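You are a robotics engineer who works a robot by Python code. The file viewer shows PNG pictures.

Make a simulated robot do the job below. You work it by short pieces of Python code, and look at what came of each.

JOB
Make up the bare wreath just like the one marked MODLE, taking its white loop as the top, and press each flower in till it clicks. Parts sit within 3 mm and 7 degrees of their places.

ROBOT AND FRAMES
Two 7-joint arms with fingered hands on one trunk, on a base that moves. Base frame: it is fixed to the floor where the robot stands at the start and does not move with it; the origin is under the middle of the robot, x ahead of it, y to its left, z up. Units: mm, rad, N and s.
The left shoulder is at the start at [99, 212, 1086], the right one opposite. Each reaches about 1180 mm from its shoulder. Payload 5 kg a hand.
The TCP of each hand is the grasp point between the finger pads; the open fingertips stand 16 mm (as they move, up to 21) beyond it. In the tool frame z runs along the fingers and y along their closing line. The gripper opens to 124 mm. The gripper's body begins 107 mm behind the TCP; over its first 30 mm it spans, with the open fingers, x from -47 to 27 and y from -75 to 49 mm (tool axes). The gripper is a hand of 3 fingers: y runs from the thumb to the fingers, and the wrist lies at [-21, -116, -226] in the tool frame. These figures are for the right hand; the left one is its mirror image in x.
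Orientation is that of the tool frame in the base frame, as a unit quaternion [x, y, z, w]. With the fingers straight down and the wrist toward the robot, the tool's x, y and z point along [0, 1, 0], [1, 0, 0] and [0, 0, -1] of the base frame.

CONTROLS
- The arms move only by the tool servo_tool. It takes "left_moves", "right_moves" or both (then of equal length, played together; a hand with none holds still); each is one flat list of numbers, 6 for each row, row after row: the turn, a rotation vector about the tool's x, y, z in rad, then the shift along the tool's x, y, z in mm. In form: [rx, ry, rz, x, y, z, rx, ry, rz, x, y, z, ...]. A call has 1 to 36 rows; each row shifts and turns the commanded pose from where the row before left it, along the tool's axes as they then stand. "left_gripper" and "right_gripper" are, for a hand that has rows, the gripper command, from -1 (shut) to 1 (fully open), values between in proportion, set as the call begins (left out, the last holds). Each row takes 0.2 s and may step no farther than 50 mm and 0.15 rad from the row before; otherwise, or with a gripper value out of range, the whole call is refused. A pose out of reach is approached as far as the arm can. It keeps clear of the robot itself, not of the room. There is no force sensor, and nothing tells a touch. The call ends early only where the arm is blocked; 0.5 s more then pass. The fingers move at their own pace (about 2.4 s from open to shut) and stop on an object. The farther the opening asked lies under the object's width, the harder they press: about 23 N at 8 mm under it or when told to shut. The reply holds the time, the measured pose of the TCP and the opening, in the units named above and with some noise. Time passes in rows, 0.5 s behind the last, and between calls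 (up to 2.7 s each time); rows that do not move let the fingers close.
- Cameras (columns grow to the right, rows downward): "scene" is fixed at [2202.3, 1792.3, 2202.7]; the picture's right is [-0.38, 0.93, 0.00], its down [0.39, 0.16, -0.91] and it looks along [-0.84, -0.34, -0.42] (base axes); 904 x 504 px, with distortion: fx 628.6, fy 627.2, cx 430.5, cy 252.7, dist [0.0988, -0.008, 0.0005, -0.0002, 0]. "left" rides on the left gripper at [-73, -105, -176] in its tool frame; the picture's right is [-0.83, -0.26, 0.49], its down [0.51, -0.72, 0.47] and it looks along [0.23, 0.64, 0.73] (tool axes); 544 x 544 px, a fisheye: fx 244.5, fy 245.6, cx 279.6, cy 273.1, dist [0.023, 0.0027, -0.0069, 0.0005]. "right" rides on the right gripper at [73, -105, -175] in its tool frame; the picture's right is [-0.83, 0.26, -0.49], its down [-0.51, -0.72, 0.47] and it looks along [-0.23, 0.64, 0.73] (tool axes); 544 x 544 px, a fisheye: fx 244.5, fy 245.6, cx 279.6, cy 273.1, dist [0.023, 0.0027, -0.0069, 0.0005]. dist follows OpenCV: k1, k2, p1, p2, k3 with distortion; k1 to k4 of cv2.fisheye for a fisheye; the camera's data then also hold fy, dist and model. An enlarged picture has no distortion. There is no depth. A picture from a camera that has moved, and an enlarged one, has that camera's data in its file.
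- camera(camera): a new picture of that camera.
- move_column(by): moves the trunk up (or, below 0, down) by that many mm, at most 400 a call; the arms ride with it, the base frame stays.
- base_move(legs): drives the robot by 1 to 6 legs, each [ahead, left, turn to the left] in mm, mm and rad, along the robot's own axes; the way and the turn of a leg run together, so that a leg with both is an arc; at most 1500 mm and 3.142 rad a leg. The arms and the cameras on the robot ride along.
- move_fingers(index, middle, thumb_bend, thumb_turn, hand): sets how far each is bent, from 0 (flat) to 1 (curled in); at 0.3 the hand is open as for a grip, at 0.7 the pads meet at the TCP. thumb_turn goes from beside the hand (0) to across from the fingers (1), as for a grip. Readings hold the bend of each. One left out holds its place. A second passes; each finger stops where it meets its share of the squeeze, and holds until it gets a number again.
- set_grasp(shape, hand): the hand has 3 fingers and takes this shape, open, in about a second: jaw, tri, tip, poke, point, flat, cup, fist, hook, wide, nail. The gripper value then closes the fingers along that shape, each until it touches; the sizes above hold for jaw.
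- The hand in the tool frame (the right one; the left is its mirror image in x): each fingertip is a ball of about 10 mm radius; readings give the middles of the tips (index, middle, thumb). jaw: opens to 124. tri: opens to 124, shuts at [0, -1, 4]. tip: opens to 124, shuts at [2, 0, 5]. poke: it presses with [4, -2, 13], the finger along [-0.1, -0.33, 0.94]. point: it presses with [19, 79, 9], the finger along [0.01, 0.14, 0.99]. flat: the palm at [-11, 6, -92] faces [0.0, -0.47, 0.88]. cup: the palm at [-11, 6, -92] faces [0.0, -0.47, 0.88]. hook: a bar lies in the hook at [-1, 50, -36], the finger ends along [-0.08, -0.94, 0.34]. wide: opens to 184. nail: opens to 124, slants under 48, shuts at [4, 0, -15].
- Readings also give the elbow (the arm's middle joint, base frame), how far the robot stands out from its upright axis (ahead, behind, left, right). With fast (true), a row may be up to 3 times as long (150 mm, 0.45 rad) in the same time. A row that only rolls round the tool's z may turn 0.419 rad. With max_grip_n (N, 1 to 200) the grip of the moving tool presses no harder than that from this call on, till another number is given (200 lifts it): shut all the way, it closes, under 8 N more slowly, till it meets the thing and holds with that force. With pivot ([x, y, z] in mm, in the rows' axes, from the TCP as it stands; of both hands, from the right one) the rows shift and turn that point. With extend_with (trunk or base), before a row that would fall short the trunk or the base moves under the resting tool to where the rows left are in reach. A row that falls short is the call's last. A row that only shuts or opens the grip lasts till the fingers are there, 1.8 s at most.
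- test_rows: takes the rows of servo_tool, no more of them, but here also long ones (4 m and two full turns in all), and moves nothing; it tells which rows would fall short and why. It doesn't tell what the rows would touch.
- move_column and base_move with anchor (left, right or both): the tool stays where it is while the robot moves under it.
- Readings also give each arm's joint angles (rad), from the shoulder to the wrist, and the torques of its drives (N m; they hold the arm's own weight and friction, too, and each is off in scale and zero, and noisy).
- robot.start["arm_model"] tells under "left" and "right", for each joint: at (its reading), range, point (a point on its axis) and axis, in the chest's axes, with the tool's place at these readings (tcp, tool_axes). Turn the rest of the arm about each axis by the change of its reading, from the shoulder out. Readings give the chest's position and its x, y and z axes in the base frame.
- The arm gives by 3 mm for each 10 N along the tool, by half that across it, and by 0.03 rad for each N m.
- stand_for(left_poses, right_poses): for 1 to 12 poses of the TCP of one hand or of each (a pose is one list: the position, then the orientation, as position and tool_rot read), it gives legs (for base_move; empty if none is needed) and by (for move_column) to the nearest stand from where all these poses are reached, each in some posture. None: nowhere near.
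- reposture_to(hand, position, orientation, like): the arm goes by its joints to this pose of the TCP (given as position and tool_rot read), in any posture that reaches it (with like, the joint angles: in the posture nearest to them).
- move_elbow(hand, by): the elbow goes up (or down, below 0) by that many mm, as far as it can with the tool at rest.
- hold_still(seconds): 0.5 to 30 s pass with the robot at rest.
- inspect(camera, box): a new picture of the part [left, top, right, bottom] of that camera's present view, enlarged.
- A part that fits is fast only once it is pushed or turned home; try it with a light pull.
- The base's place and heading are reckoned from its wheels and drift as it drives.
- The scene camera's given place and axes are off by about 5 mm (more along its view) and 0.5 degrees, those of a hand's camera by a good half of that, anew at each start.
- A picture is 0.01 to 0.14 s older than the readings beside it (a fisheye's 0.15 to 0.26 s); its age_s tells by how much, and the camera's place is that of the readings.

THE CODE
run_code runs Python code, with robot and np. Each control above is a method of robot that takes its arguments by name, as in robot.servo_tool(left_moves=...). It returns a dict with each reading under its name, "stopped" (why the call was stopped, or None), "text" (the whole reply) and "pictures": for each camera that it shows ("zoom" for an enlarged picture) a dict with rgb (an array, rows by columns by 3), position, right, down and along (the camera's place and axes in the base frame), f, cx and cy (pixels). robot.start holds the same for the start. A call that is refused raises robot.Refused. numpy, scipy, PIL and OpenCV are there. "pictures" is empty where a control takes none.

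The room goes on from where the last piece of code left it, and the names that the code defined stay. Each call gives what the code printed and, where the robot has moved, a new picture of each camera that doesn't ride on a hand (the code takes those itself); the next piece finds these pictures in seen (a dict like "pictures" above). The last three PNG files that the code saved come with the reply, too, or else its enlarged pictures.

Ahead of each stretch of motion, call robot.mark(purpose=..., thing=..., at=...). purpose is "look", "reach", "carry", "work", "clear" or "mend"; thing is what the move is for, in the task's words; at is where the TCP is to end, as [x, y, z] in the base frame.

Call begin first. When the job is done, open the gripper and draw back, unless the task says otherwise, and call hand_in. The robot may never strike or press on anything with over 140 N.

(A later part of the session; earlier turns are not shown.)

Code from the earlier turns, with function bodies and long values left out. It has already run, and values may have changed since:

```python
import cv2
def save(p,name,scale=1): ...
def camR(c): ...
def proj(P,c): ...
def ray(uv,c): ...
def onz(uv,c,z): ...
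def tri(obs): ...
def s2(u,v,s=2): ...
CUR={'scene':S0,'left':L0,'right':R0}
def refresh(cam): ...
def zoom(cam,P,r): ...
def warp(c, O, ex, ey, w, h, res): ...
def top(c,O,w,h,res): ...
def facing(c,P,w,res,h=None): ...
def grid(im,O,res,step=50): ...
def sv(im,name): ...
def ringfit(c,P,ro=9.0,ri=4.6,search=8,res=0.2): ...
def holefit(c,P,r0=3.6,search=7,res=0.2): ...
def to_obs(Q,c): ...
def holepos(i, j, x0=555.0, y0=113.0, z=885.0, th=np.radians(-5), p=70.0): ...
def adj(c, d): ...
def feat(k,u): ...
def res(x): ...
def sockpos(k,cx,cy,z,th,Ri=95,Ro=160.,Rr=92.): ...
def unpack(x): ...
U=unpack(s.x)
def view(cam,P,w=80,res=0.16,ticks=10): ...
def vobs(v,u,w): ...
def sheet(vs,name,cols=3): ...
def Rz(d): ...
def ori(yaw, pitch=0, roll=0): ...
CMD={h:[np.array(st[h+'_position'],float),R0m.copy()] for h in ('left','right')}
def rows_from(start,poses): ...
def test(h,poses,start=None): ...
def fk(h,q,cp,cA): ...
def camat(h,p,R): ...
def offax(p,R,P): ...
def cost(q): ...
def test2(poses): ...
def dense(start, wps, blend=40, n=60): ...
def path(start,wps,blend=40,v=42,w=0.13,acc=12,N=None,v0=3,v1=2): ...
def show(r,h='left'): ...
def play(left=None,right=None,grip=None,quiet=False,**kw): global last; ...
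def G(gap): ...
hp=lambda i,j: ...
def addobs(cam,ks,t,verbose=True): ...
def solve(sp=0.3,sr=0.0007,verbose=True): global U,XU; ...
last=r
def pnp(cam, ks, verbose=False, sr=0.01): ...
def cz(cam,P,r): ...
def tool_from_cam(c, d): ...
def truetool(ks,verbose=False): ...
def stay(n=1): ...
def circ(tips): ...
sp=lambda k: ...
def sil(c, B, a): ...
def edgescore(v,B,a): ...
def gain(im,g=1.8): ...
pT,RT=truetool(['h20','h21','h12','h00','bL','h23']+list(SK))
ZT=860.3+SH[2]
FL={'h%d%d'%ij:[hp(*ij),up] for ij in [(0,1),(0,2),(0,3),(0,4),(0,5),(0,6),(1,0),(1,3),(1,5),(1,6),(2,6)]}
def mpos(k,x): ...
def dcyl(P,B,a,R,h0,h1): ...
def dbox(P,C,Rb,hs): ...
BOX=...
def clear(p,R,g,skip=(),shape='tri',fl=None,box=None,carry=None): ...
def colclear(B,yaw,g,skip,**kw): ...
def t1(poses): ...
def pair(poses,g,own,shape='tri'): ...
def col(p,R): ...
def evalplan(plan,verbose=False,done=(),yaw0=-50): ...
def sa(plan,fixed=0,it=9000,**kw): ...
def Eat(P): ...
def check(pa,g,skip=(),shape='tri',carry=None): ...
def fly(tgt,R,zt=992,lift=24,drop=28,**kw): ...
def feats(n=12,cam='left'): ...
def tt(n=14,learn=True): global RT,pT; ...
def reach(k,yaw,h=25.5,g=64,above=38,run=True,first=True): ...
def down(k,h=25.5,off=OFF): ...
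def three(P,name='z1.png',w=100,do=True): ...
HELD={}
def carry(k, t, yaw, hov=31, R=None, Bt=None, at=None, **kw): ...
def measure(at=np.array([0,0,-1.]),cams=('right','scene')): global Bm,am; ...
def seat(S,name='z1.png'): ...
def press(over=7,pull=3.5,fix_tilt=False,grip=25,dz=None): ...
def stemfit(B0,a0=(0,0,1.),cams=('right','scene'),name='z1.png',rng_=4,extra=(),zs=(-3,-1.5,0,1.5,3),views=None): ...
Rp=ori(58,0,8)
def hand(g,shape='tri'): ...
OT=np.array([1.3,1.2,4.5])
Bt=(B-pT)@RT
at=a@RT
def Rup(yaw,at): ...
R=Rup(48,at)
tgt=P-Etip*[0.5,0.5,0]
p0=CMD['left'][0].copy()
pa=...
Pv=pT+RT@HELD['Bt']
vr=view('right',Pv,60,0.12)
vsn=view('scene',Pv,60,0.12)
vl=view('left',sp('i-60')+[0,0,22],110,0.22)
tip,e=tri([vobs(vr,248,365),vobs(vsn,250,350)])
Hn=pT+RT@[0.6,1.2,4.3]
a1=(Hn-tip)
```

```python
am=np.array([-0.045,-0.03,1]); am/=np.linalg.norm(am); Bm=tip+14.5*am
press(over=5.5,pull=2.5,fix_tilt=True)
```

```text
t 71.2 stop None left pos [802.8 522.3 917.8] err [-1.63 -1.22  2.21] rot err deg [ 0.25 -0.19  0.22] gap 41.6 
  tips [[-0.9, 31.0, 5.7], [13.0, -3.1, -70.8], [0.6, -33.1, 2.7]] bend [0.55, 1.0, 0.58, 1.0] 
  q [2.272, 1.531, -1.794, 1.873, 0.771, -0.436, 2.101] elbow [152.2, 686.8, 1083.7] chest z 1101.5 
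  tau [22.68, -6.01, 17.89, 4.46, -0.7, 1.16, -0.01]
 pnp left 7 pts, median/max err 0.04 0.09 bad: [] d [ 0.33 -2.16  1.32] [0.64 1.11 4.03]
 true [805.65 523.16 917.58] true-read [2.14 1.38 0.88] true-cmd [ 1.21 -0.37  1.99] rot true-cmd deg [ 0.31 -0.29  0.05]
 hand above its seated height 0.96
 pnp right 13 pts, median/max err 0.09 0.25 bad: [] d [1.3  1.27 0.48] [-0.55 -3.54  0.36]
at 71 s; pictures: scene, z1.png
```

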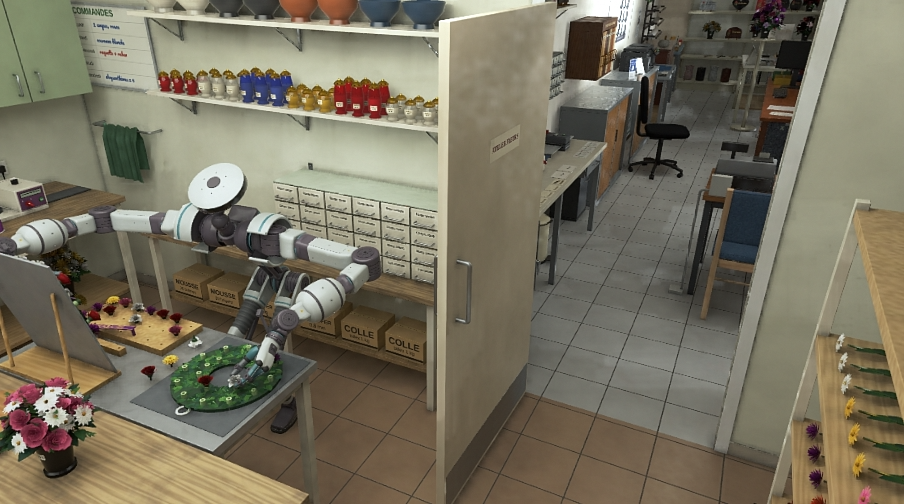

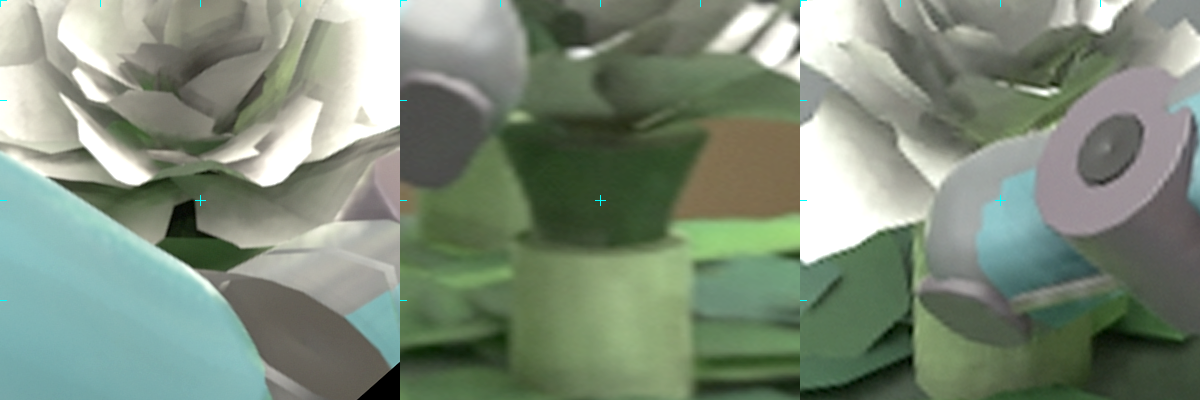

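```python
p0=CMD['left'][0].copy(); R=CMD['left'][1]; z0=pT[2]
robot.mark(purpose='work',thing='white flower',at=(p0+[0,0,3]).tolist())
r=play([(p0+[0,0,3],R)]); tt(learn=False); print(pT[2]-z0); seat(sp('i-60'))
```

```text
t 71.8 stop None left pos [803.6 521.6 918.1] err [-0.83 -1.92 -0.49] rot err deg [ 0.25 -0.02  0.33] gap 41.3 
  tips [[-0.9, 31.0, 5.7], [13.0, -3.1, -70.8], [0.6, -33.1, 2.7]] bend [0.55, 1.0, 0.58, 1.0] 
  q [2.274, 1.531, -1.791, 1.874, 0.78, -0.443, 2.094] elbow [152.2, 686.8, 1083.7] chest z 1101.2 
  tau [28.45, -4.49, 21.09, 2.48, -1.43, 1.95, 0.2]
 pnp left 7 pts, median/max err 0.04 0.08 bad: [] d [-0.32 -2.71  1.2 ] [-2.19  1.02  1.52]
 true [805.8  523.19 918.2 ] true-read [1.67 1.73 0.74] true-cmd [ 1.36 -0.34 -0.4 ] rot true-cmd deg [ 0.26 -0.01  0.14]
0.6146268136799335
 pnp right 13 pts, median/max err 0.10 0.26 bad: [] d [1.33 1.41 0.25] [-0.41 -3.5   0.39]
at 72 s; pictures: scene, z1.png
```

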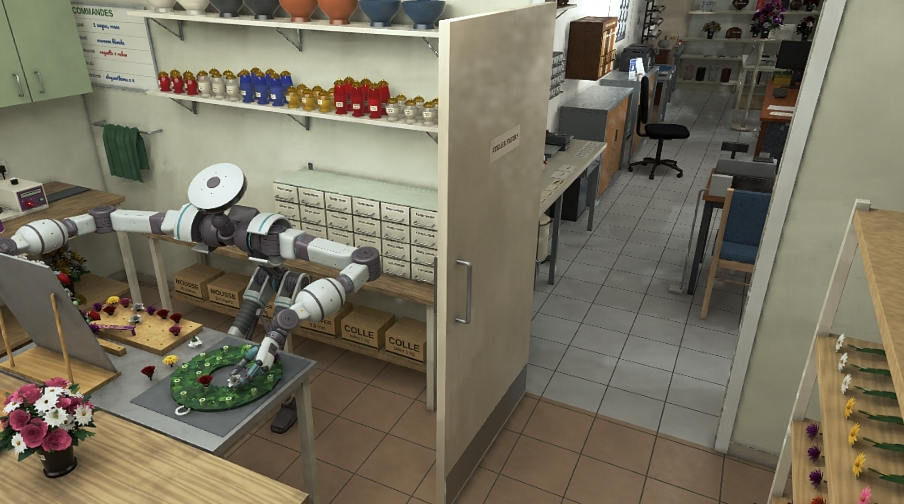

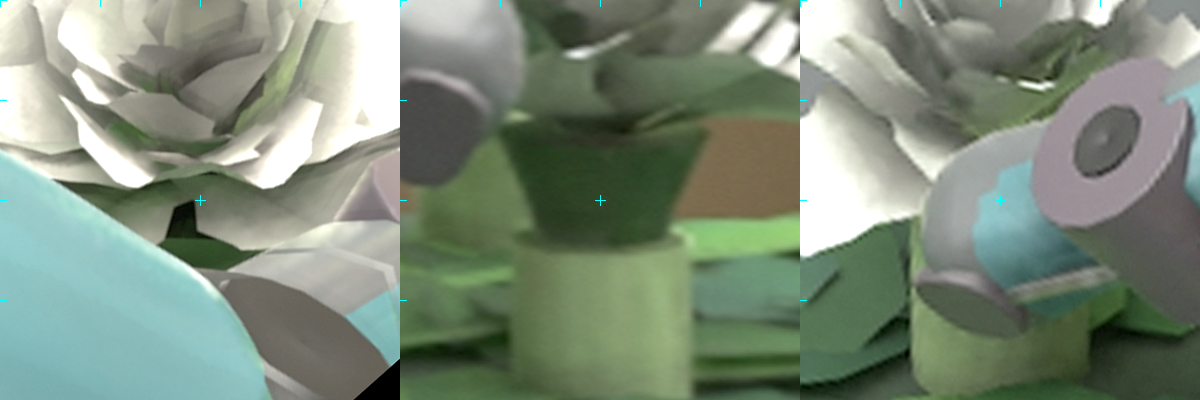

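```python
Wc=np.r_[FL['W_t'][0][:2],ZT+14.5]
ctr=np.array([0,0,4.5])
for rol in (45,-45,-55):
    print(rol)
    for yaw in range(-130,100,10):
        R=ori(yaw,0,rol); p=Wc-R@ctr
        c=min(clear(p+[0,0,s],R,58,('W_t','table'),'tip') for s in (0,15,40))
        if c[0]>2: print('  ',yaw,c,clear(p,R,58,('W_t',),'tip'))
```

```text
45
   0 (6.3, 'h01', 24) (4.4, 'table', 0)
-45
   -50 (6.6, 'board', 2) (2.9, 'table', 0)
   -40 (15.3, 'board', 2) (2.9, 'table', 0)
   -30 (24.4, 'wreath', 12) (2.9, 'table', 0)
   -20 (17.7, 'wreath', 11) (2.9, 'table', 0)
   -10 (11.1, 'wreath', 11) (2.9, 'table', 0)
   0 (7.4, 'wreath', 11) (2.9, 'table', 0)
   10 (6.0, 'wreath', 11) (2.9, 'table', 0)
   20 (6.4, 'wreath', 11) (2.9, 'table', 0)
   30 (8.7, 'wreath', 11) (2.9, 'table', 0)
   40 (13.1, 'wreath', 10) (2.9, 'table', 0)
   50 (10.0, 'board', 15) (2.9, 'table', 0)
   60 (3.7, 'board', 15) (2.9, 'table', 0)
-55
   -50 (7.5, 'Y_t', 12) (2.9, 'table', 0)
   -40 (10.7, 'wreath', 18) (2.9, 'table', 0)
   -30 (8.7, 'wreath', 12) (2.9, 'table', 0)
   -20 (4.8, 'wreath', 12) (2.9, 'table', 0)
   40 (7.6, 'wreath', 11) (2.9, 'table', 0)
   50 (10.9, 'board', 13) (2.9, 'table', 0)
   60 (4.6, 'board', 15) (2.9, 'table', 0)
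at 72 s; pictures: none, as the robot has not moved
```

```python
out=[]
for x in (570,590,610,630):
  for y in (195,205,215,225):
    for yaw in (-35,-45,-55,-65,-75):
        C=np.array([x,y,ZT+24.]); c=min(clear(C-ori(yaw,0,rol)@ctr,ori(yaw,0,rol),58,('W_t','table'),'tip') for rol in (44,20,0,-30,-55))
        out.append((c,x,y,yaw))
for o in sorted(out,reverse=True)[:12]: print(o)
for t in ('i60','i180','o15','o-15'):
    print(t,[(y,min(clear(sp(t)+[0,0,21+dz]-ori(y,0,35)@ctr,ori(y,0,35),58,('wreath',),'tip') for dz in (0,20))[:2]) for y in (-50,-65,-80,-95)])
Ra_=ori(-35,0,-47); Rb=ori(-60,0,43); Rc=ori(-60,0,-55); C=np.array([590,215,ZT+24.])
cur=(CMD['left'][0]+[0,0,70],CMD['left'][1])
print(t1([cur,(Wc+[0,0,90],Ra_),(Wc,Ra_),(Wc+[0,0,40],Ra_),(C+[0,0,30],Rb),(C,Rb)]))
print(t1([cur,(Wc+[0,0,90],Ra_),(C,Rb),(C,Rc),(C+[0,0,80],Rc),(sp('i60')+[0,0,60],ori(-65,0,35)),(sp('i60')+[0,0,20],ori(-65,0,35))]))
```

```text
((16.4, 'board', 4), 570, 225, -45)
((15.4, 'board', 3), 590, 225, -55)
((15.1, 'wreath', 12), 570, 225, -35)
((14.0, 'board', 3), 570, 225, -55)
((13.2, 'board', 3), 590, 225, -65)
((12.6, 'h10', 4), 590, 225, -45)
((12.6, 'board', 3), 590, 225, -75)
((11.9, 'board', 3), 570, 225, -65)
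((11.3, 'board', 3), 570, 225, -75)
((10.8, 'h10', 4), 570, 215, -35)
((10.0, 'wreath', 11), 590, 225, -35)
((10.0, 'board', 3), 570, 215, -45)
i60 [(-50, (43.0, 'table')), (-65, (43.0, 'table')), (-80, (37.5, 'i0')), (-95, (28.9, 'i0'))]
i180 [(-50, (43.0, 'table')), (-65, (41.9, 'o-135')), (-80, (33.2, 'o-135')), (-95, (28.7, 'o-135'))]
o15 [(-50, (-8.2, 'i0')), (-65, (-7.9, 'i0')), (-80, (-0.9, 'i0')), (-95, (10.7, 'i0'))]
o-15 [(-50, (28.7, 'i0')), (-65, (32.3, 'i-60')), (-80, (22.7, 'i0')), (-95, (10.7, 'i0'))]
left hand would fall short: row 5, 6 (row 5: joint 4 at its end (1 is at the shoulder); short by 7.0 mm and 0.227 rad; the last pose is in reach with the trunk moved by 150.0 mm; with extend_with the 
left hand would fall short: row 3, 4 (row 3: joint 4 at its end (1 is at the shoulder); short by 14.0 mm and 0.244 rad; another posture of the arm reaches the last pose; with extend_with the robot loo
at 72 s; pictures: scene
```

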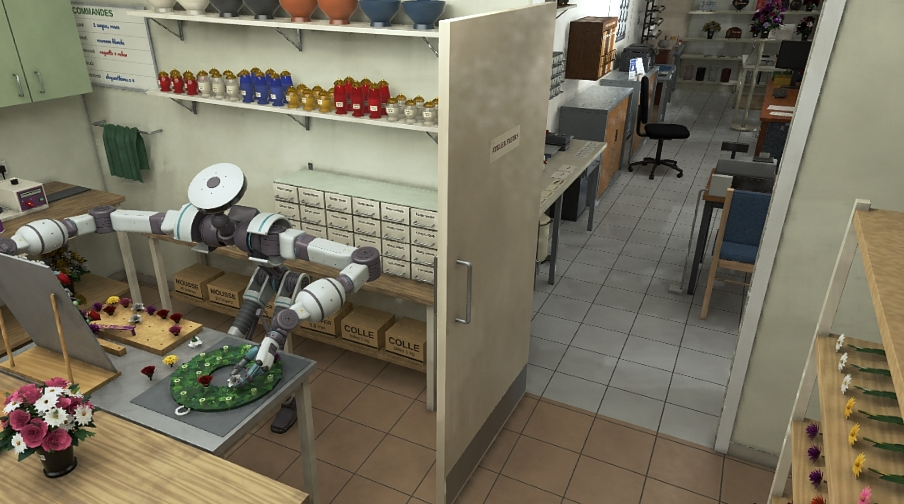

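```python
ZB=U['b'][2]; out=[]
for x in (660,675,690):
  for y in (45,60,75,90):
    for yaw in (-35,-45,-55,-65,-75):
        C=np.array([x,y,ZB+24.]); c=min(clear(C-ori(yaw,0,rol)@ctr,ori(yaw,0,rol),58,('W_t','table','board'),'tip') for rol in (44,20,0,-30,-55))
        out.append((c,x,y,yaw))
for o in sorted(out,reverse=True)[:8]: print(o)
C=np.array([675,55,ZB+24.])
for yaw in (-35,-45,-55):
    Rb=ori(yaw,0,43); Rc=ori(yaw,0,-55)
    print(yaw,clear(C-Rc@ctr,Rc,58,('W_t',),'tip'),t1([cur,(Wc+[0,0,90],Ra_),(Wc,Ra_),(Wc+[0,0,90],Ra_),(C+[0,0,50],Rb),(C,Rb)]))
    print(t1([cur,(C+[0,0,50],Rb),(C,Rb),(C,Rc),(C+[0,0,80],Rc),(sp('i60')+[0,0,60],ori(-60,0,35)),(sp('i60')+[0,0,20],ori(-60,0,35))]))
```

```text
((9.1, 'h10', 15), 690, 45, -45)
((8.9, 'h10', 15), 690, 90, -75)
((5.9, 'h10', 15), 690, 45, -55)
((5.7, 'h10', 15), 690, 45, -35)
((4.1, 'rib', 3), 690, 45, -75)
((3.8, 'h10', 15), 690, 75, -75)
((3.5, 'h10', 15), 690, 60, -75)
((2.8, 'rib', 3), 690, 45, -65)
-35 (-10.2, 'h10', 15) every row is in reach
every row is in reach
-45 (-6.7, 'h10', 15) every row is in reach
every row is in reach
-55 (0.3, 'h10', 15) every row is in reach
every row is in reach
at 72 s; pictures: scene
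```

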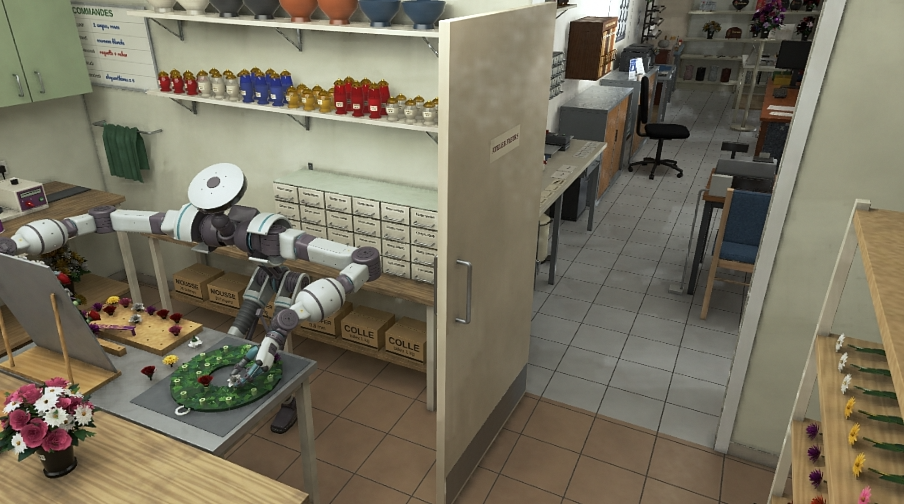

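```python
out=[]
for x in range(590,830,15):
  for y in range(15,245,15):
    onb=dbox(np.array([[x,y,ZB-5.]]),*BOX['board'])[0]<=-4.9 and dbox(np.array([[x+12,y+12,ZB-5.]]),*BOX['board'])[0]<=-4.9
    z=(ZB if onb else ZT)+24
    if not onb and dbox(np.array([[x,y,ZB-5.]]),*BOX['board'])[0]<30: continue
    for yaw in (-20,-35,-50,-65,-80):
        C=np.array([x,y,z]); R=ori(yaw,0,43)
        if np.linalg.norm(C-R@ctr+R@[21,-116,-226]-[99,212,1086])<345: continue
        c=(99,)
        for rol in (44,-52,0):
            R=ori(yaw,0,rol); c=min(c,clear(C-R@ctr,R,58,('W_t','table')+(('board',) if onb else ()),'tip'))
            if c[0]<8: break
        if c[0]>=8: out.append((c,x,y,round(z),yaw))
for o in sorted(out,reverse=True)[:14]: print(o)
```

```text
((21.8, 'h10', 16), 695, 105, 911, -80)
((21.2, 'bar', 1), 695, 15, 911, -35)
((20.3, 'bar', 1), 695, 15, 911, -20)
((19.0, 'h10', 17), 680, 15, 911, -20)
((18.8, 'h10', 15), 695, 30, 911, -35)
((16.5, 'h10', 16), 695, 30, 911, -20)
((15.0, 'h10', 15), 680, 105, 911, -80)
((14.3, 'h10', 16), 695, 90, 911, -80)
((12.8, 'board', 3), 590, 225, 883, -80)
((11.5, 'h10', 16), 695, 105, 911, -65)
((11.2, 'rib', 4), 680, 15, 911, -35)
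((11.0, 'rib', 3), 665, 15, 911, -20)
((10.6, 'h10', 16), 695, 75, 911, -80)
((10.4, 'wreath', 11), 650, 195, 883, -20)
at 72 s; pictures: none, as the robot has not moved
```

```python
P=Wc+[0,0,48]-Ra_@OT; tgt=P-np.array([0.5,-0.5,0.5])
pa=stay(1)+fly(tgt,Ra_,zt=990,lift=24,drop=8); check(pa[1:],58,('table',),'tip'); print(t1(pa[1:]))
robot.mark(purpose='mend',thing='white flower',at=(tgt-[0,0,48]).tolist())
r=play(pa,grip=G(60)); tt(learn=False); print((Wc-pT)@RT)
vs=three(Wc+[0,0,30],w=160)
```

```text
rows 19 min clearance (1.9, 'i-60', 0) at row 0
every row is in reach
t 77.2 stop None left pos [624.  194.9 925.7] err [-0.48 -0.99  1.14] rot err deg [-0.04  0.16  0.04] gap 59.8 
  tips [[-0.5, 39.8, 6.1], [13.2, -4.6, -57.3], [0.7, -40.4, 3.4]] bend [0.5, 0.93, 0.5, 1.0] 
  q [2.267, 1.281, -1.709, 1.969, 2.389, -0.819, -0.003] elbow [266.9, 663.8, 1096.6] chest z 1100.9 
  tau [30.42, -3.49, 16.32, 3.04, 0.52, 1.0, -0.1]
 pnp left 10 pts, median/max err 0.07 0.13 bad: [] d [-1.1  -2.03 -2.81] [0.1  0.86 4.72]
 true [623.88 195.56 929.16] true-read [1.2  1.74 2.98] true-cmd [-0.59 -0.33  4.6 ] rot true-cmd deg [-0.09 -0.01 -0.3 ]
[39.79  2.14 39.62]
 pnp right 11 pts, median/max err 0.06 0.74 bad: ['i-90'] d [ 1.05  0.89 -0.62] [-0.13 -3.13 -0.83]
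at 77 s; pictures: scene, z1.png
```

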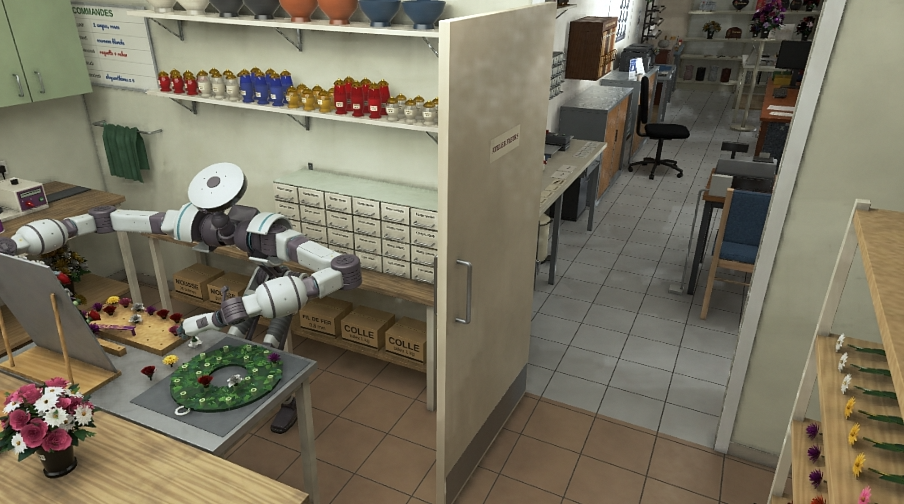

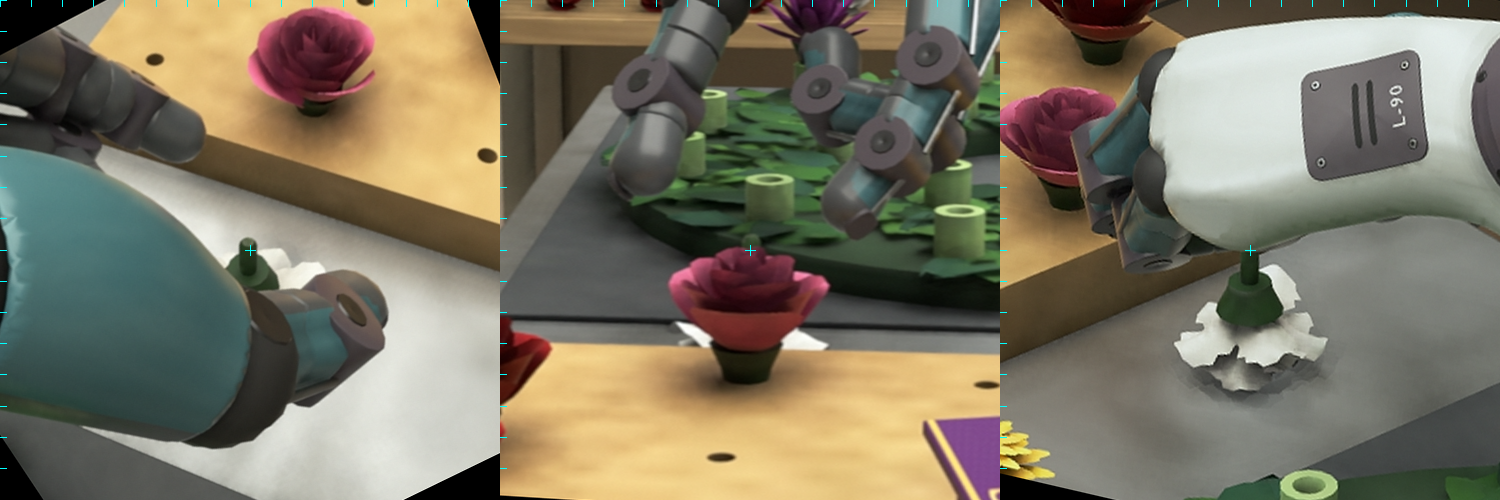

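```python
ti,e=tri([vobs(vs[0],177,135),vobs(vs[1],351,204)]); print(ti,e,(ti-pT)@RT)
th,e=tri([vobs(vs[0],355,303),vobs(vs[1],141,166)]); print(th,e,(th-pT)@RT)
ims=[]
for v in vs:
    im=v['im'].copy()
    for t in last['left_fingertips']:
        P=pT+RT@(np.array(t)+[2,1.3,0]); d=P-v['c']['position']; n=v['P']-v['c']['position']; s=(n@n)/(d@n); Q=v['c']['position']+d*s-v['P']
        cv2.circle(im,(int(round(v['m']+Q@v['ex']/v['res'])),int(round(v['m']+Q@v['ey']/v['res']))),int(round(10*s/v['res'])),(255,0,255),1)
    ims.append(im)
sheet(ims,'z1.png')
```

```text
[656.   170.57 923.52] [0.3, 0.3] [ 2.91 40.65  5.21]
[588.39 215.05 925.18] [0.6, 0.6] [ -0.26 -40.23   6.06]
at 77 s; pictures: z1.png
```

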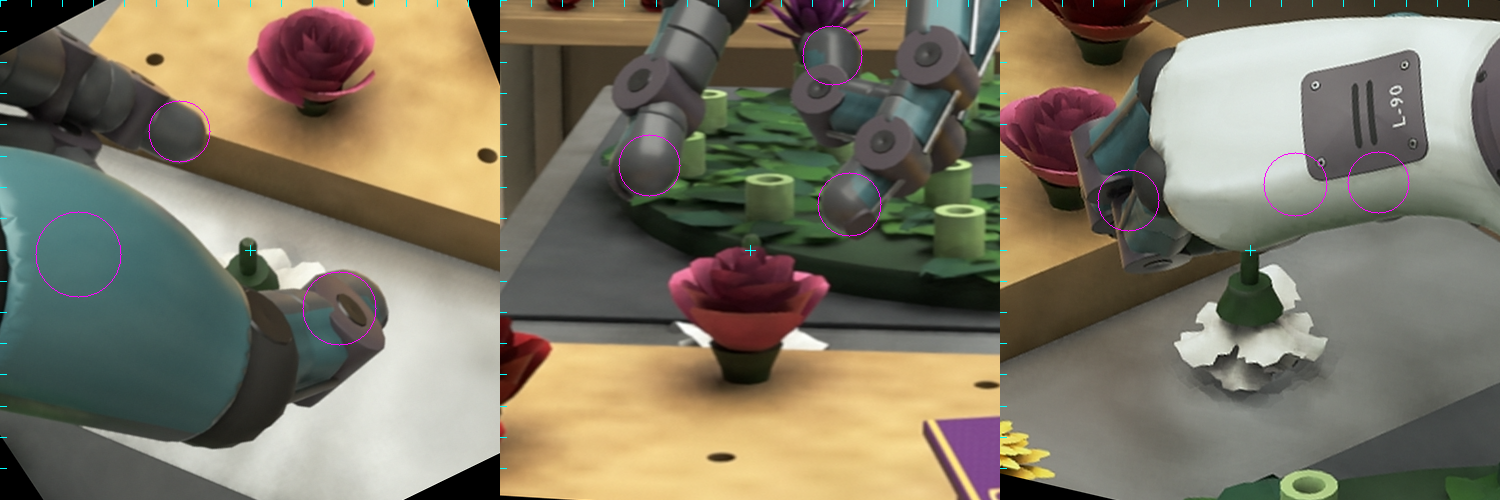

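```python
OT=np.array([1.4,0.6,5.3])
d=Wc-(pT+RT@OT); print(d); p0=CMD['left'][0].copy(); R=CMD['left'][1]
pa=[(p0+d*[1,1,0]*a_+[0,0,d[2]*b_],R) for a_,b_ in ((0.8,0.08),(1,0.27),(1,0.52),(1,0.76),(1,0.92),(1,1))]
robot.mark(purpose='mend',thing='white flower',at=(p0+d).tolist())
r=play(pa); tt(learn=False); print('pinch centre - target',pT+RT@OT-Wc)
vs=three(Wc+[0,0,10],w=130)
```

```text
[  1.89  -0.09 -51.49]
t 78.7 stop None left pos [625.5 194.7 875.8] err [-0.87 -1.1   2.73] rot err deg [-0.15  0.15  0.13] gap 60.3 
  tips [[-0.5, 39.8, 6.1], [13.2, -4.6, -57.3], [0.7, -40.4, 3.4]] bend [0.5, 0.93, 0.5, 1.0] 
  q [2.171, 1.271, -1.707, 1.951, 2.386, -0.771, -0.079] elbow [274.7, 656.9, 1077.9] chest z 1100.9 
  tau [28.47, -2.69, 16.34, 5.62, 0.42, 0.74, -0.4]
 pnp left 9 pts, median/max err 0.03 0.06 bad: [] d [-0.38 -3.22 -4.24] [0.58 1.24 4.2 ]
 true [625.21 196.18 879.13] true-read [0.92 1.67 5.04] true-cmd [-1.16  0.38  6.06] rot true-cmd deg [-0.14 -0.02 -0.17]
pinch centre - target [-0.56  0.7   1.46]
 pnp right 10 pts, median/max err 0.07 0.67 bad: ['i-90'] d [ 1.39  1.21 -0.29] [-0.08 -3.02 -0.69]
at 79 s; pictures: scene, z1.png
```

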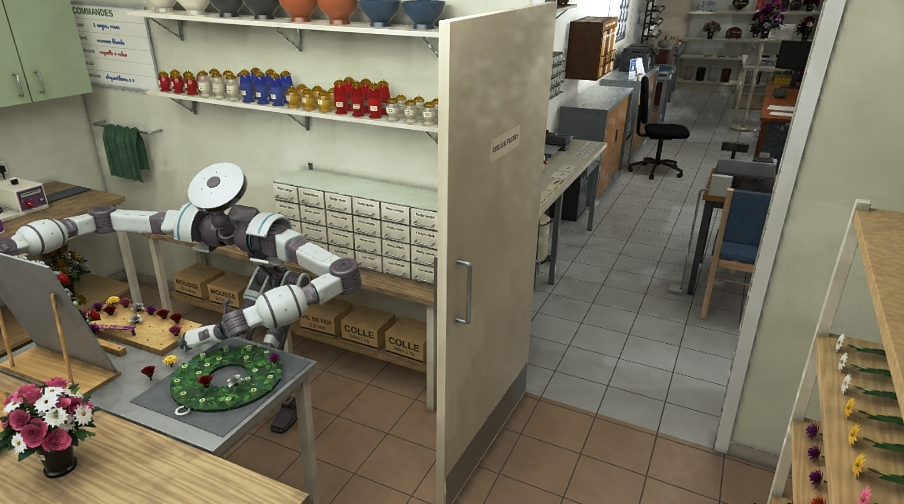

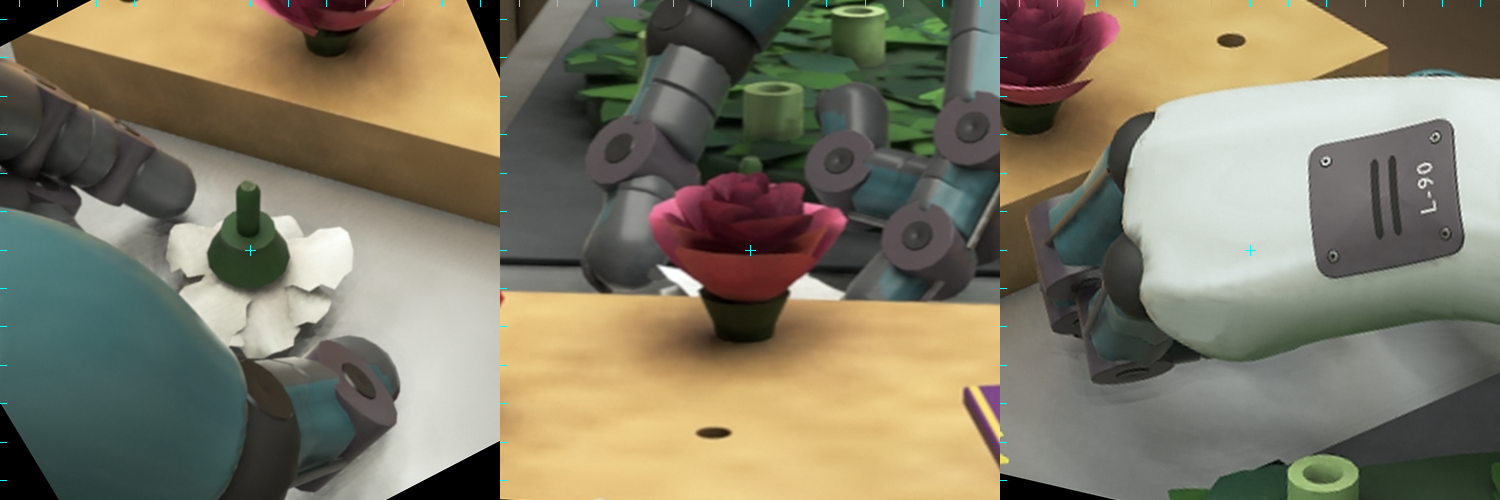

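```python
r=play(stay(1),grip=-1,max_grip_n=12); tt(learn=False); print('pinch centre - target',pT+RT@OT-Wc)
vs=three(Wc+[0,0,10],w=130)
```

```text
t 79.5 stop None left pos [625.1 194.6 875.9] err [-1.27 -1.2   2.83] rot err deg [-0.24  0.22  0.01] gap 46.4 
  tips [[0.6, 32.5, 6.4], [13.2, -4.6, -57.3], [-0.4, -36.1, 4.5]] bend [0.54, 0.93, 0.53, 1.0] 
  q [2.173, 1.271, -1.707, 1.953, 2.384, -0.771, -0.079] elbow [274.7, 656.9, 1077.9] chest z 1100.9 
  tau [30.63, -1.62, 14.69, 3.75, 0.33, 0.7, -0.29]
 pnp left 9 pts, median/max err 0.03 0.06 bad: [] d [-1.63 -1.33 -2.39] [0.71 1.15 4.29]
 true [625.33 196.41 876.35] true-read [1.33 1.95 2.17] true-cmd [-1.04  0.61  3.28] rot true-cmd deg [-0.08 -0.04 -0.18]
pinch centre - target [-0.44  0.93 -1.32]
 pnp right 10 pts, median/max err 0.06 0.67 bad: ['i-90'] d [ 1.65  1.11 -0.24] [-0.17 -3.18 -0.53]
at 79 s; pictures: scene, z1.png
```

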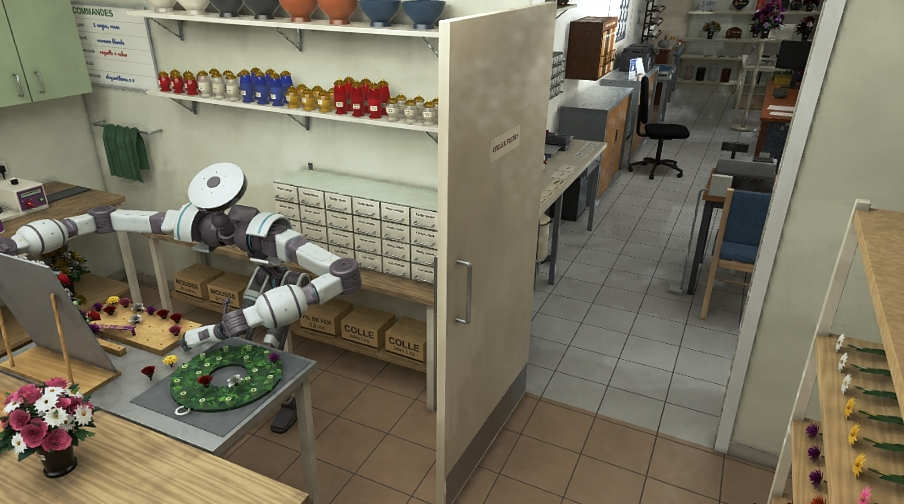

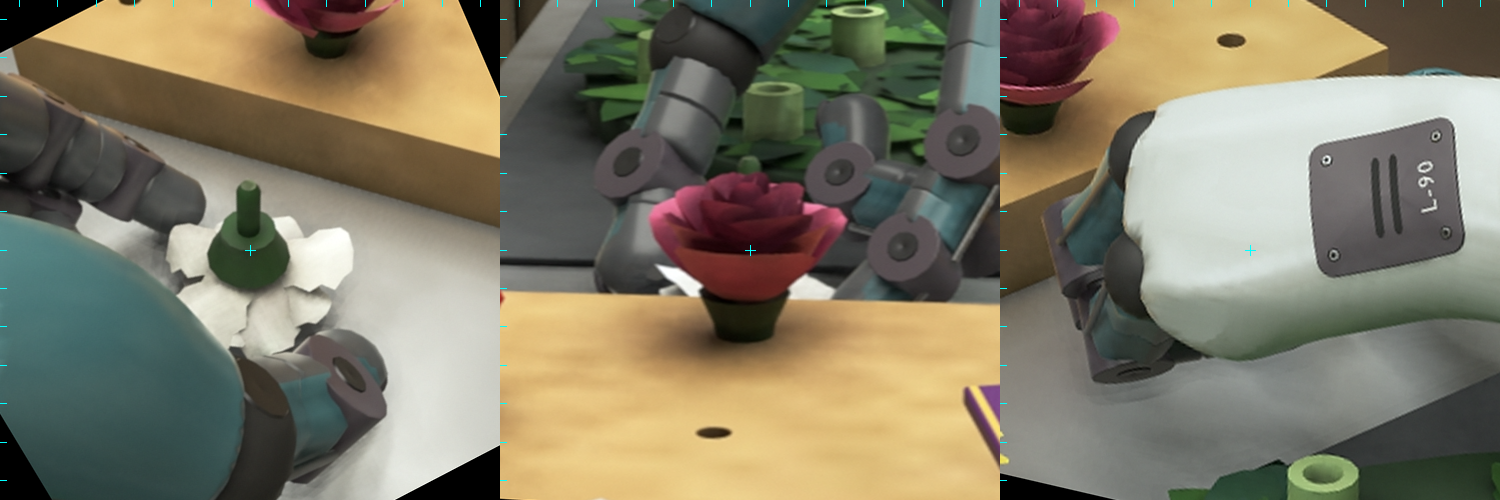

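```python
Bw,aw=FL.pop('W_t'); Bt=(Bw-pT)@RT; at=aw@RT; print(Bt,at)
Rb=ori(-35,0,43); print(Rb@at)
C=np.array([688,25,ZB+24+10.]); P=C-Rb@(Bt+21*at); tgt=P-np.array([-1,0,0.]); p0=CMD['left'][0].copy()
pa=path(CMD['left'],[(p0+[0,0,45],Ra_),([p0[0]+10,p0[1]-10,975],ori(-35,0,-30)),([tgt[0],tgt[1],980],ori(-35,0,35)),(tgt,Rb)],blend=[(20,20),(25,60),(60,40)],acc=9)
print([clear(p,Q,44,('table',),'tip',carry=(Bt,at))[:2] for p,Q in pa]); print(t1(pa))
pa=stay(2)+pa+[pa[-1]]
robot.mark(purpose='mend',thing='white flower',at=(tgt-[0,0,10]).tolist())
if min(clear(p,Q,44,('table',),'tip',carry=(Bt,at))[0] for p,Q in pa)>5:
    r=play(pa); tt(learn=False); vs=three(C,w=130)
```

```text
[-13.07   1.52  -7.48] [ 0.73 -0.    0.68]
[0.57 0.82 0.  ]
[(24.1, 'board'), (26.7, 'board'), (32.2, 'h10'), (32.0, 'h10'), (36.8, 'h10'), (33.2, 'h10'), (31.0, 'h10'), (29.7, 'h10'), (29.1, 'h10'), (30.2, 'h10'), (33.6, 'h10'), (40.2, 'h10'), (45.8, 'h10'), (47.2, 'h10'), (48.3, 'h10'), (40.3, 'board'), (24.3, 'board'), (13.8, 'board'), (9.0, 'board')]
every row is in reach
t 84.2 stop None left pos [683.2  20.5 926.3] err [-0.94 -0.17  2.27] rot err deg [-0.17  0.15  0.18] gap 44.6 
  tips [[-1.4, 29.5, 4.8], [12.7, -2.7, -70.4], [-1.0, -34.7, 4.2]] bend [0.56, 1.0, 0.55, 1.0] 
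  q [2.59, 0.461, -1.911, 2.217, 0.85, -1.548, 0.969] elbow [513.8, 393.1, 1238.6] chest z 1097.3 
  tau [39.42, -2.47, 13.06, -0.13, -2.04, -0.07, -0.06]
 pnp left 5 pts, median/max err 0.01 0.03 bad: [] d [ 1.52 -0.61  0.9 ] [1.59 1.68 3.87]
 true [683.36  19.69 923.41] true-read [ 0.44 -0.87 -1.94] true-cmd [-0.78 -0.97 -0.62] rot true-cmd deg [0.08 0.26 0.02]
 pnp right 7 pts, median/max err 0.06 0.33 bad: [] d [ 1.57  1.26 -0.12] [-0.23 -3.21 -0.59]
at 84 s; pictures: scene, z1.png
```

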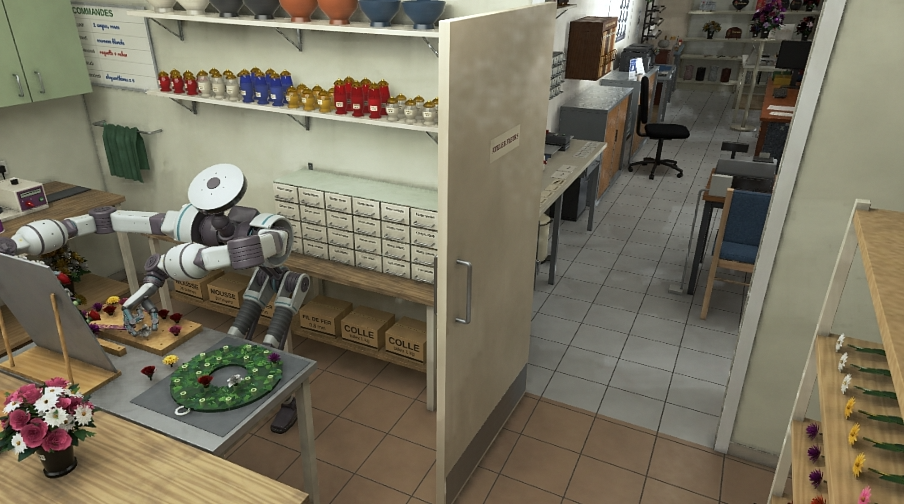

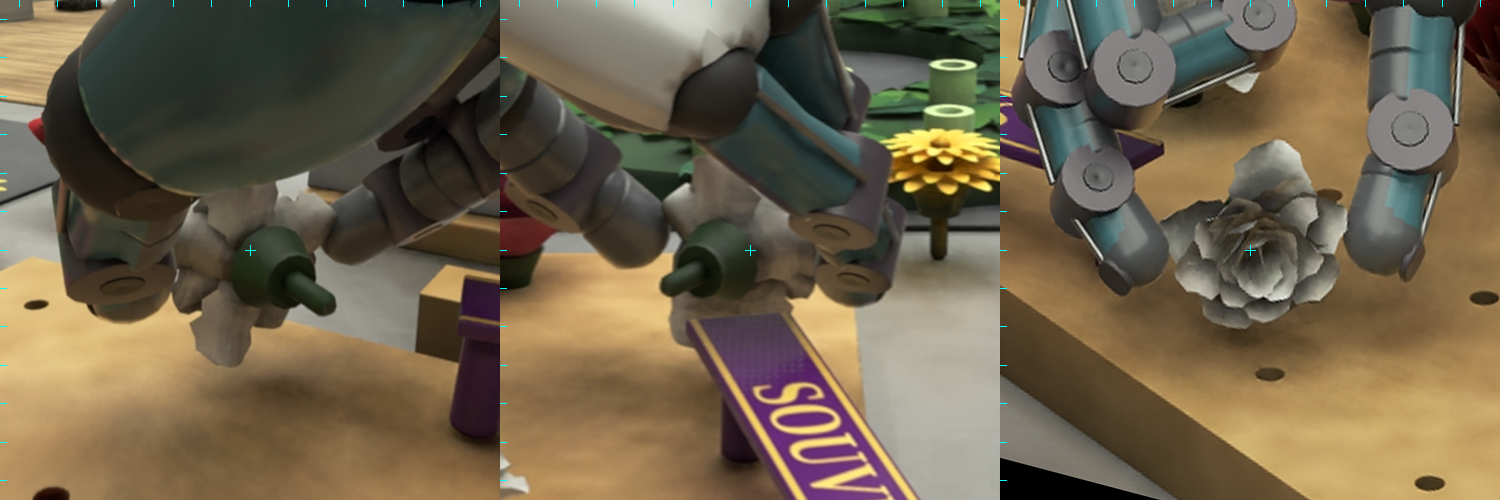

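```python
tp,e=tri([vobs(vs[0],322,301),vobs(vs[1],173,283)]); print(tp,e)
Hn=pT+RT@(Bt+21*at); a1=Hn-tp; print(Hn,np.linalg.norm(a1),a1/np.linalg.norm(a1))
B1,a1=stemfit(pT+RT@Bt,RT@at,cams=('left','right'),rng_=2)
dz=ZB+24-Hn[2]-1.0; print(dz)
```

```text
[666.45  -3.12 920.77] [0.2, 0.2]
[688.2   24.03 919.97] 34.79959514668877 [ 0.63  0.78 -0.02]
 stem: base [676.18   7.79 919.15] tip [666.45  -6.15 918.62] axis [0.57 0.82 0.03] tilt deg [32.76 46.97] scores [2.46, 1.73]
-10.368757042243601
at 84 s; pictures: z1.png
```

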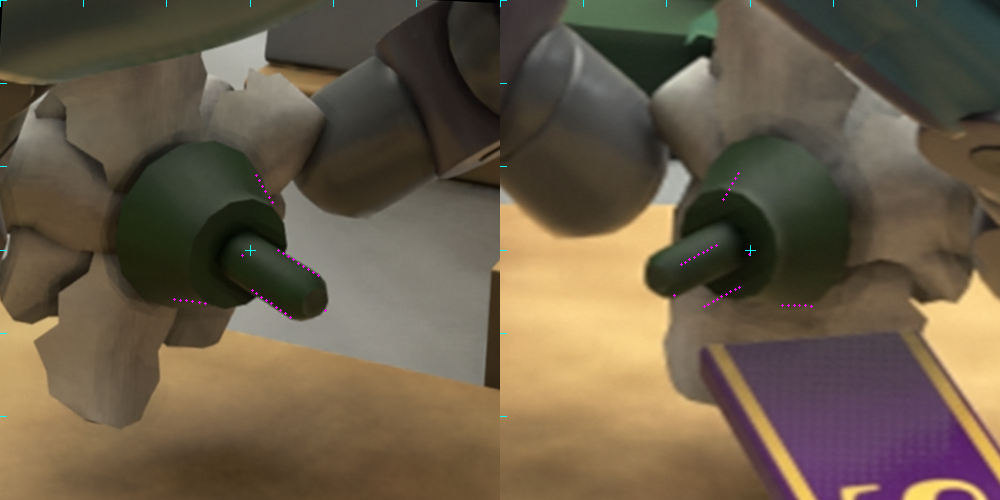

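```python
p0=CMD['left'][0].copy(); R=CMD['left'][1]
robot.mark(purpose='mend',thing='white flower',at=(p0-[0,0,11.5]).tolist())
r=play([(p0-[0,0,z],R) for z in (4,8.5,11.5,11.5)])
r=play(stay(2),grip=G(59)); tt(learn=False)
vs=three(C-[0,0,10],w=130)
```

```text
t 85.1 stop None left pos [683.3  18.7 916.1] err [-0.84 -1.97  3.57] rot err deg [-0.17  0.15  0.18] gap 44.6 
  tips [[-1.4, 29.5, 4.8], [12.7, -2.7, -70.4], [1.1, -34.8, 2.8]] bend [0.56, 1.0, 0.55, 1.0] 
  q [2.574, 0.457, -1.916, 2.217, 0.831, -1.552, 0.979] elbow [517.4, 392.3, 1236.4] chest z 1098.1 
  tau [37.0, -3.93, 11.79, 0.48, -0.87, 0.36, 0.11]
t 86.5 stop None left pos [683.9  19.3 915.2] err [-0.24 -1.37  2.67] rot err deg [-0.08  0.2   0.21] gap 58.9 
  tips [[-0.9, 38.8, 4.5], [13.0, -4.4, -57.5], [0.7, -41.2, 3.7]] bend [0.5, 0.94, 0.51, 1.0] 
  q [2.573, 0.457, -1.92, 2.218, 0.829, -1.55, 0.979] elbow [517.5, 393.2, 1232.5] chest z 1098.0 
  tau [39.97, -1.99, 14.03, 0.3, -1.98, -0.25, 0.12]
 pnp left 11 pts, median/max err 0.05 0.44 bad: [] d [1.41 0.57 0.75] [1.44 0.19 0.92]
 true [683.08  20.26 911.97] true-read [ 0.16  0.31 -1.61] true-cmd [-1.07 -0.4  -0.55] rot true-cmd deg [0.04 0.27 0.05]
 pnp right 8 pts, median/max err 0.07 0.57 bad: ['i-90'] d [ 1.71  1.1  -0.53] [-0.38 -3.11 -0.53]
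at 87 s; pictures: scene, z1.png
```

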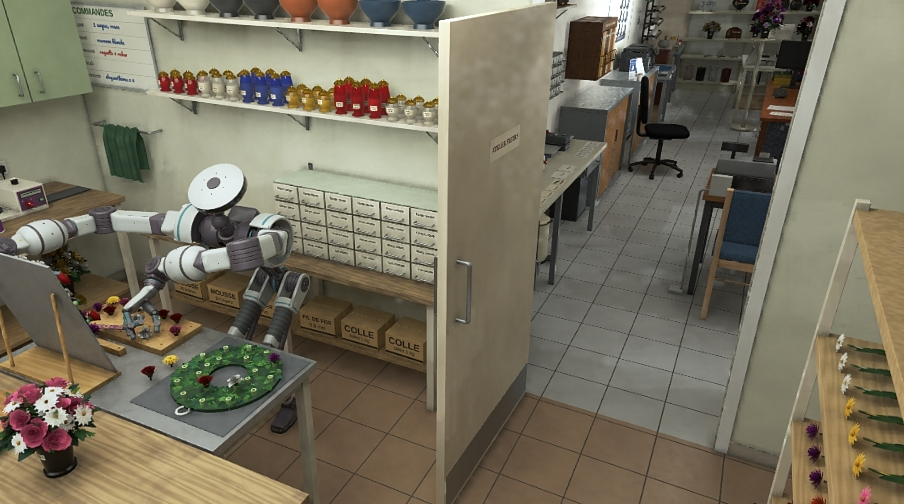

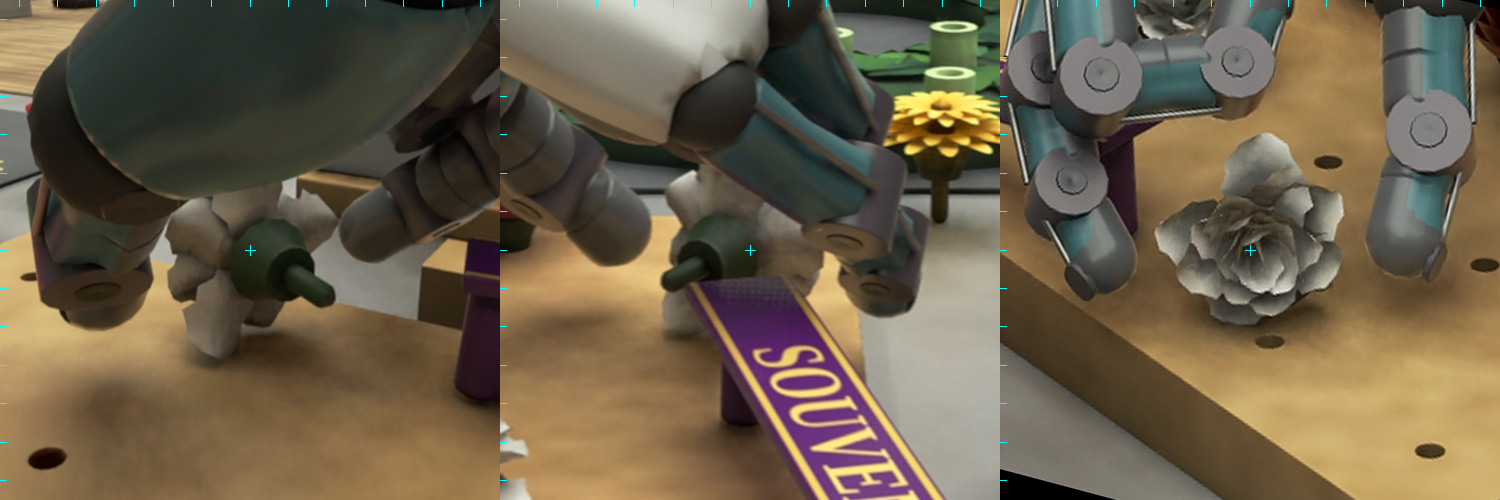

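```python
tp,e=tri([vobs(vs[0],321,294),vobs(vs[1],174,280)]); hc,e2=tri([vobs(vs[0],287,268),vobs(vs[1],206,263)]); print(tp,e,hc,e2)
a1=np.array([0.58,0.815,0]); Hn=tp+35.5*a1; Hn[2]=ZB+24; print(Hn,pT+RT@OT)
Ec=np.array([-1,0.5,3.5]); Eb=pT-CMD['left'][0]; pc0=pT+RT@OT
n=16; pa=[]
for i in range(1,n+1):
    s=i/n; s=0.35*(3*s*s-2*s**3)+0.65*s
    R=ori(-35,0,43-95*s); pa.append((pc0+(Hn-pc0)*s-R@OT-(Eb+(Ec-Eb)*s),R))
print([clear(p,Q,58,('table',),'tip')[:2] for p,Q in pa]); print(t1(pa))
robot.mark(purpose='mend',thing='white flower',at=pa[-1][0].tolist())
r=play(pa+[pa[-1]]); tt(learn=False); print('pinch - head',(pT+RT@OT-Hn)@Rz(-35))
vs=three(Hn,w=130)
```

```text
[666.78  -2.63 911.93] [0.0, 0.0] [675.67   9.33 912.54] [0.2, 0.2]
[687.37  26.3  910.6 ] [686.21  23.73 909.04]
[(12.5, 'board'), (12.4, 'board'), (12.3, 'board'), (12.2, 'board'), (12.1, 'board'), (12.0, 'board'), (11.9, 'board'), (11.7, 'board'), (11.6, 'board'), (11.5, 'board'), (11.3, 'board'), (11.2, 'board'), (11.1, 'board'), (11.0, 'board'), (10.9, 'board'), (10.8, 'board')]
every row is in reach
t 90.4 stop None left pos [690.5  28.6 913.1] err [ 0.72 -0.26  1.63] rot err deg [-0.18  0.11  0.19] gap 59.5 
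  tips [[-0.9, 38.8, 4.5], [12.7, -3.5, -57.3], [0.7, -41.2, 3.7]] bend [0.5, 0.93, 0.51, 1.0] 
  q [2.021, 0.942, -1.457, 1.855, 2.178, -0.707, 0.281] elbow [404.5, 576.5, 1039.3] chest z 1101.2 
  tau [39.91, 0.04, 17.5, 6.02, 0.58, 1.42, -0.07]
 pnp left 6 pts, median/max err 0.03 0.04 bad: [] d [-0.54 -0.42 -2.46] [-1.19 -2.12  4.88]
 true [689.51  29.57 914.88] true-read [0.3  2.46 1.28] true-cmd [-0.27  0.71  3.41] rot true-cmd deg [-0.02 -0.11 -0.18]
pinch - head [ 0.48  0.59 -0.09]
 pnp right 6 pts, median/max err 0.03 0.07 bad: [] d [ 1.9   1.31 -0.13] [-0.24 -3.64 -0.53]
at 90 s; pictures: scene, z1.png
```

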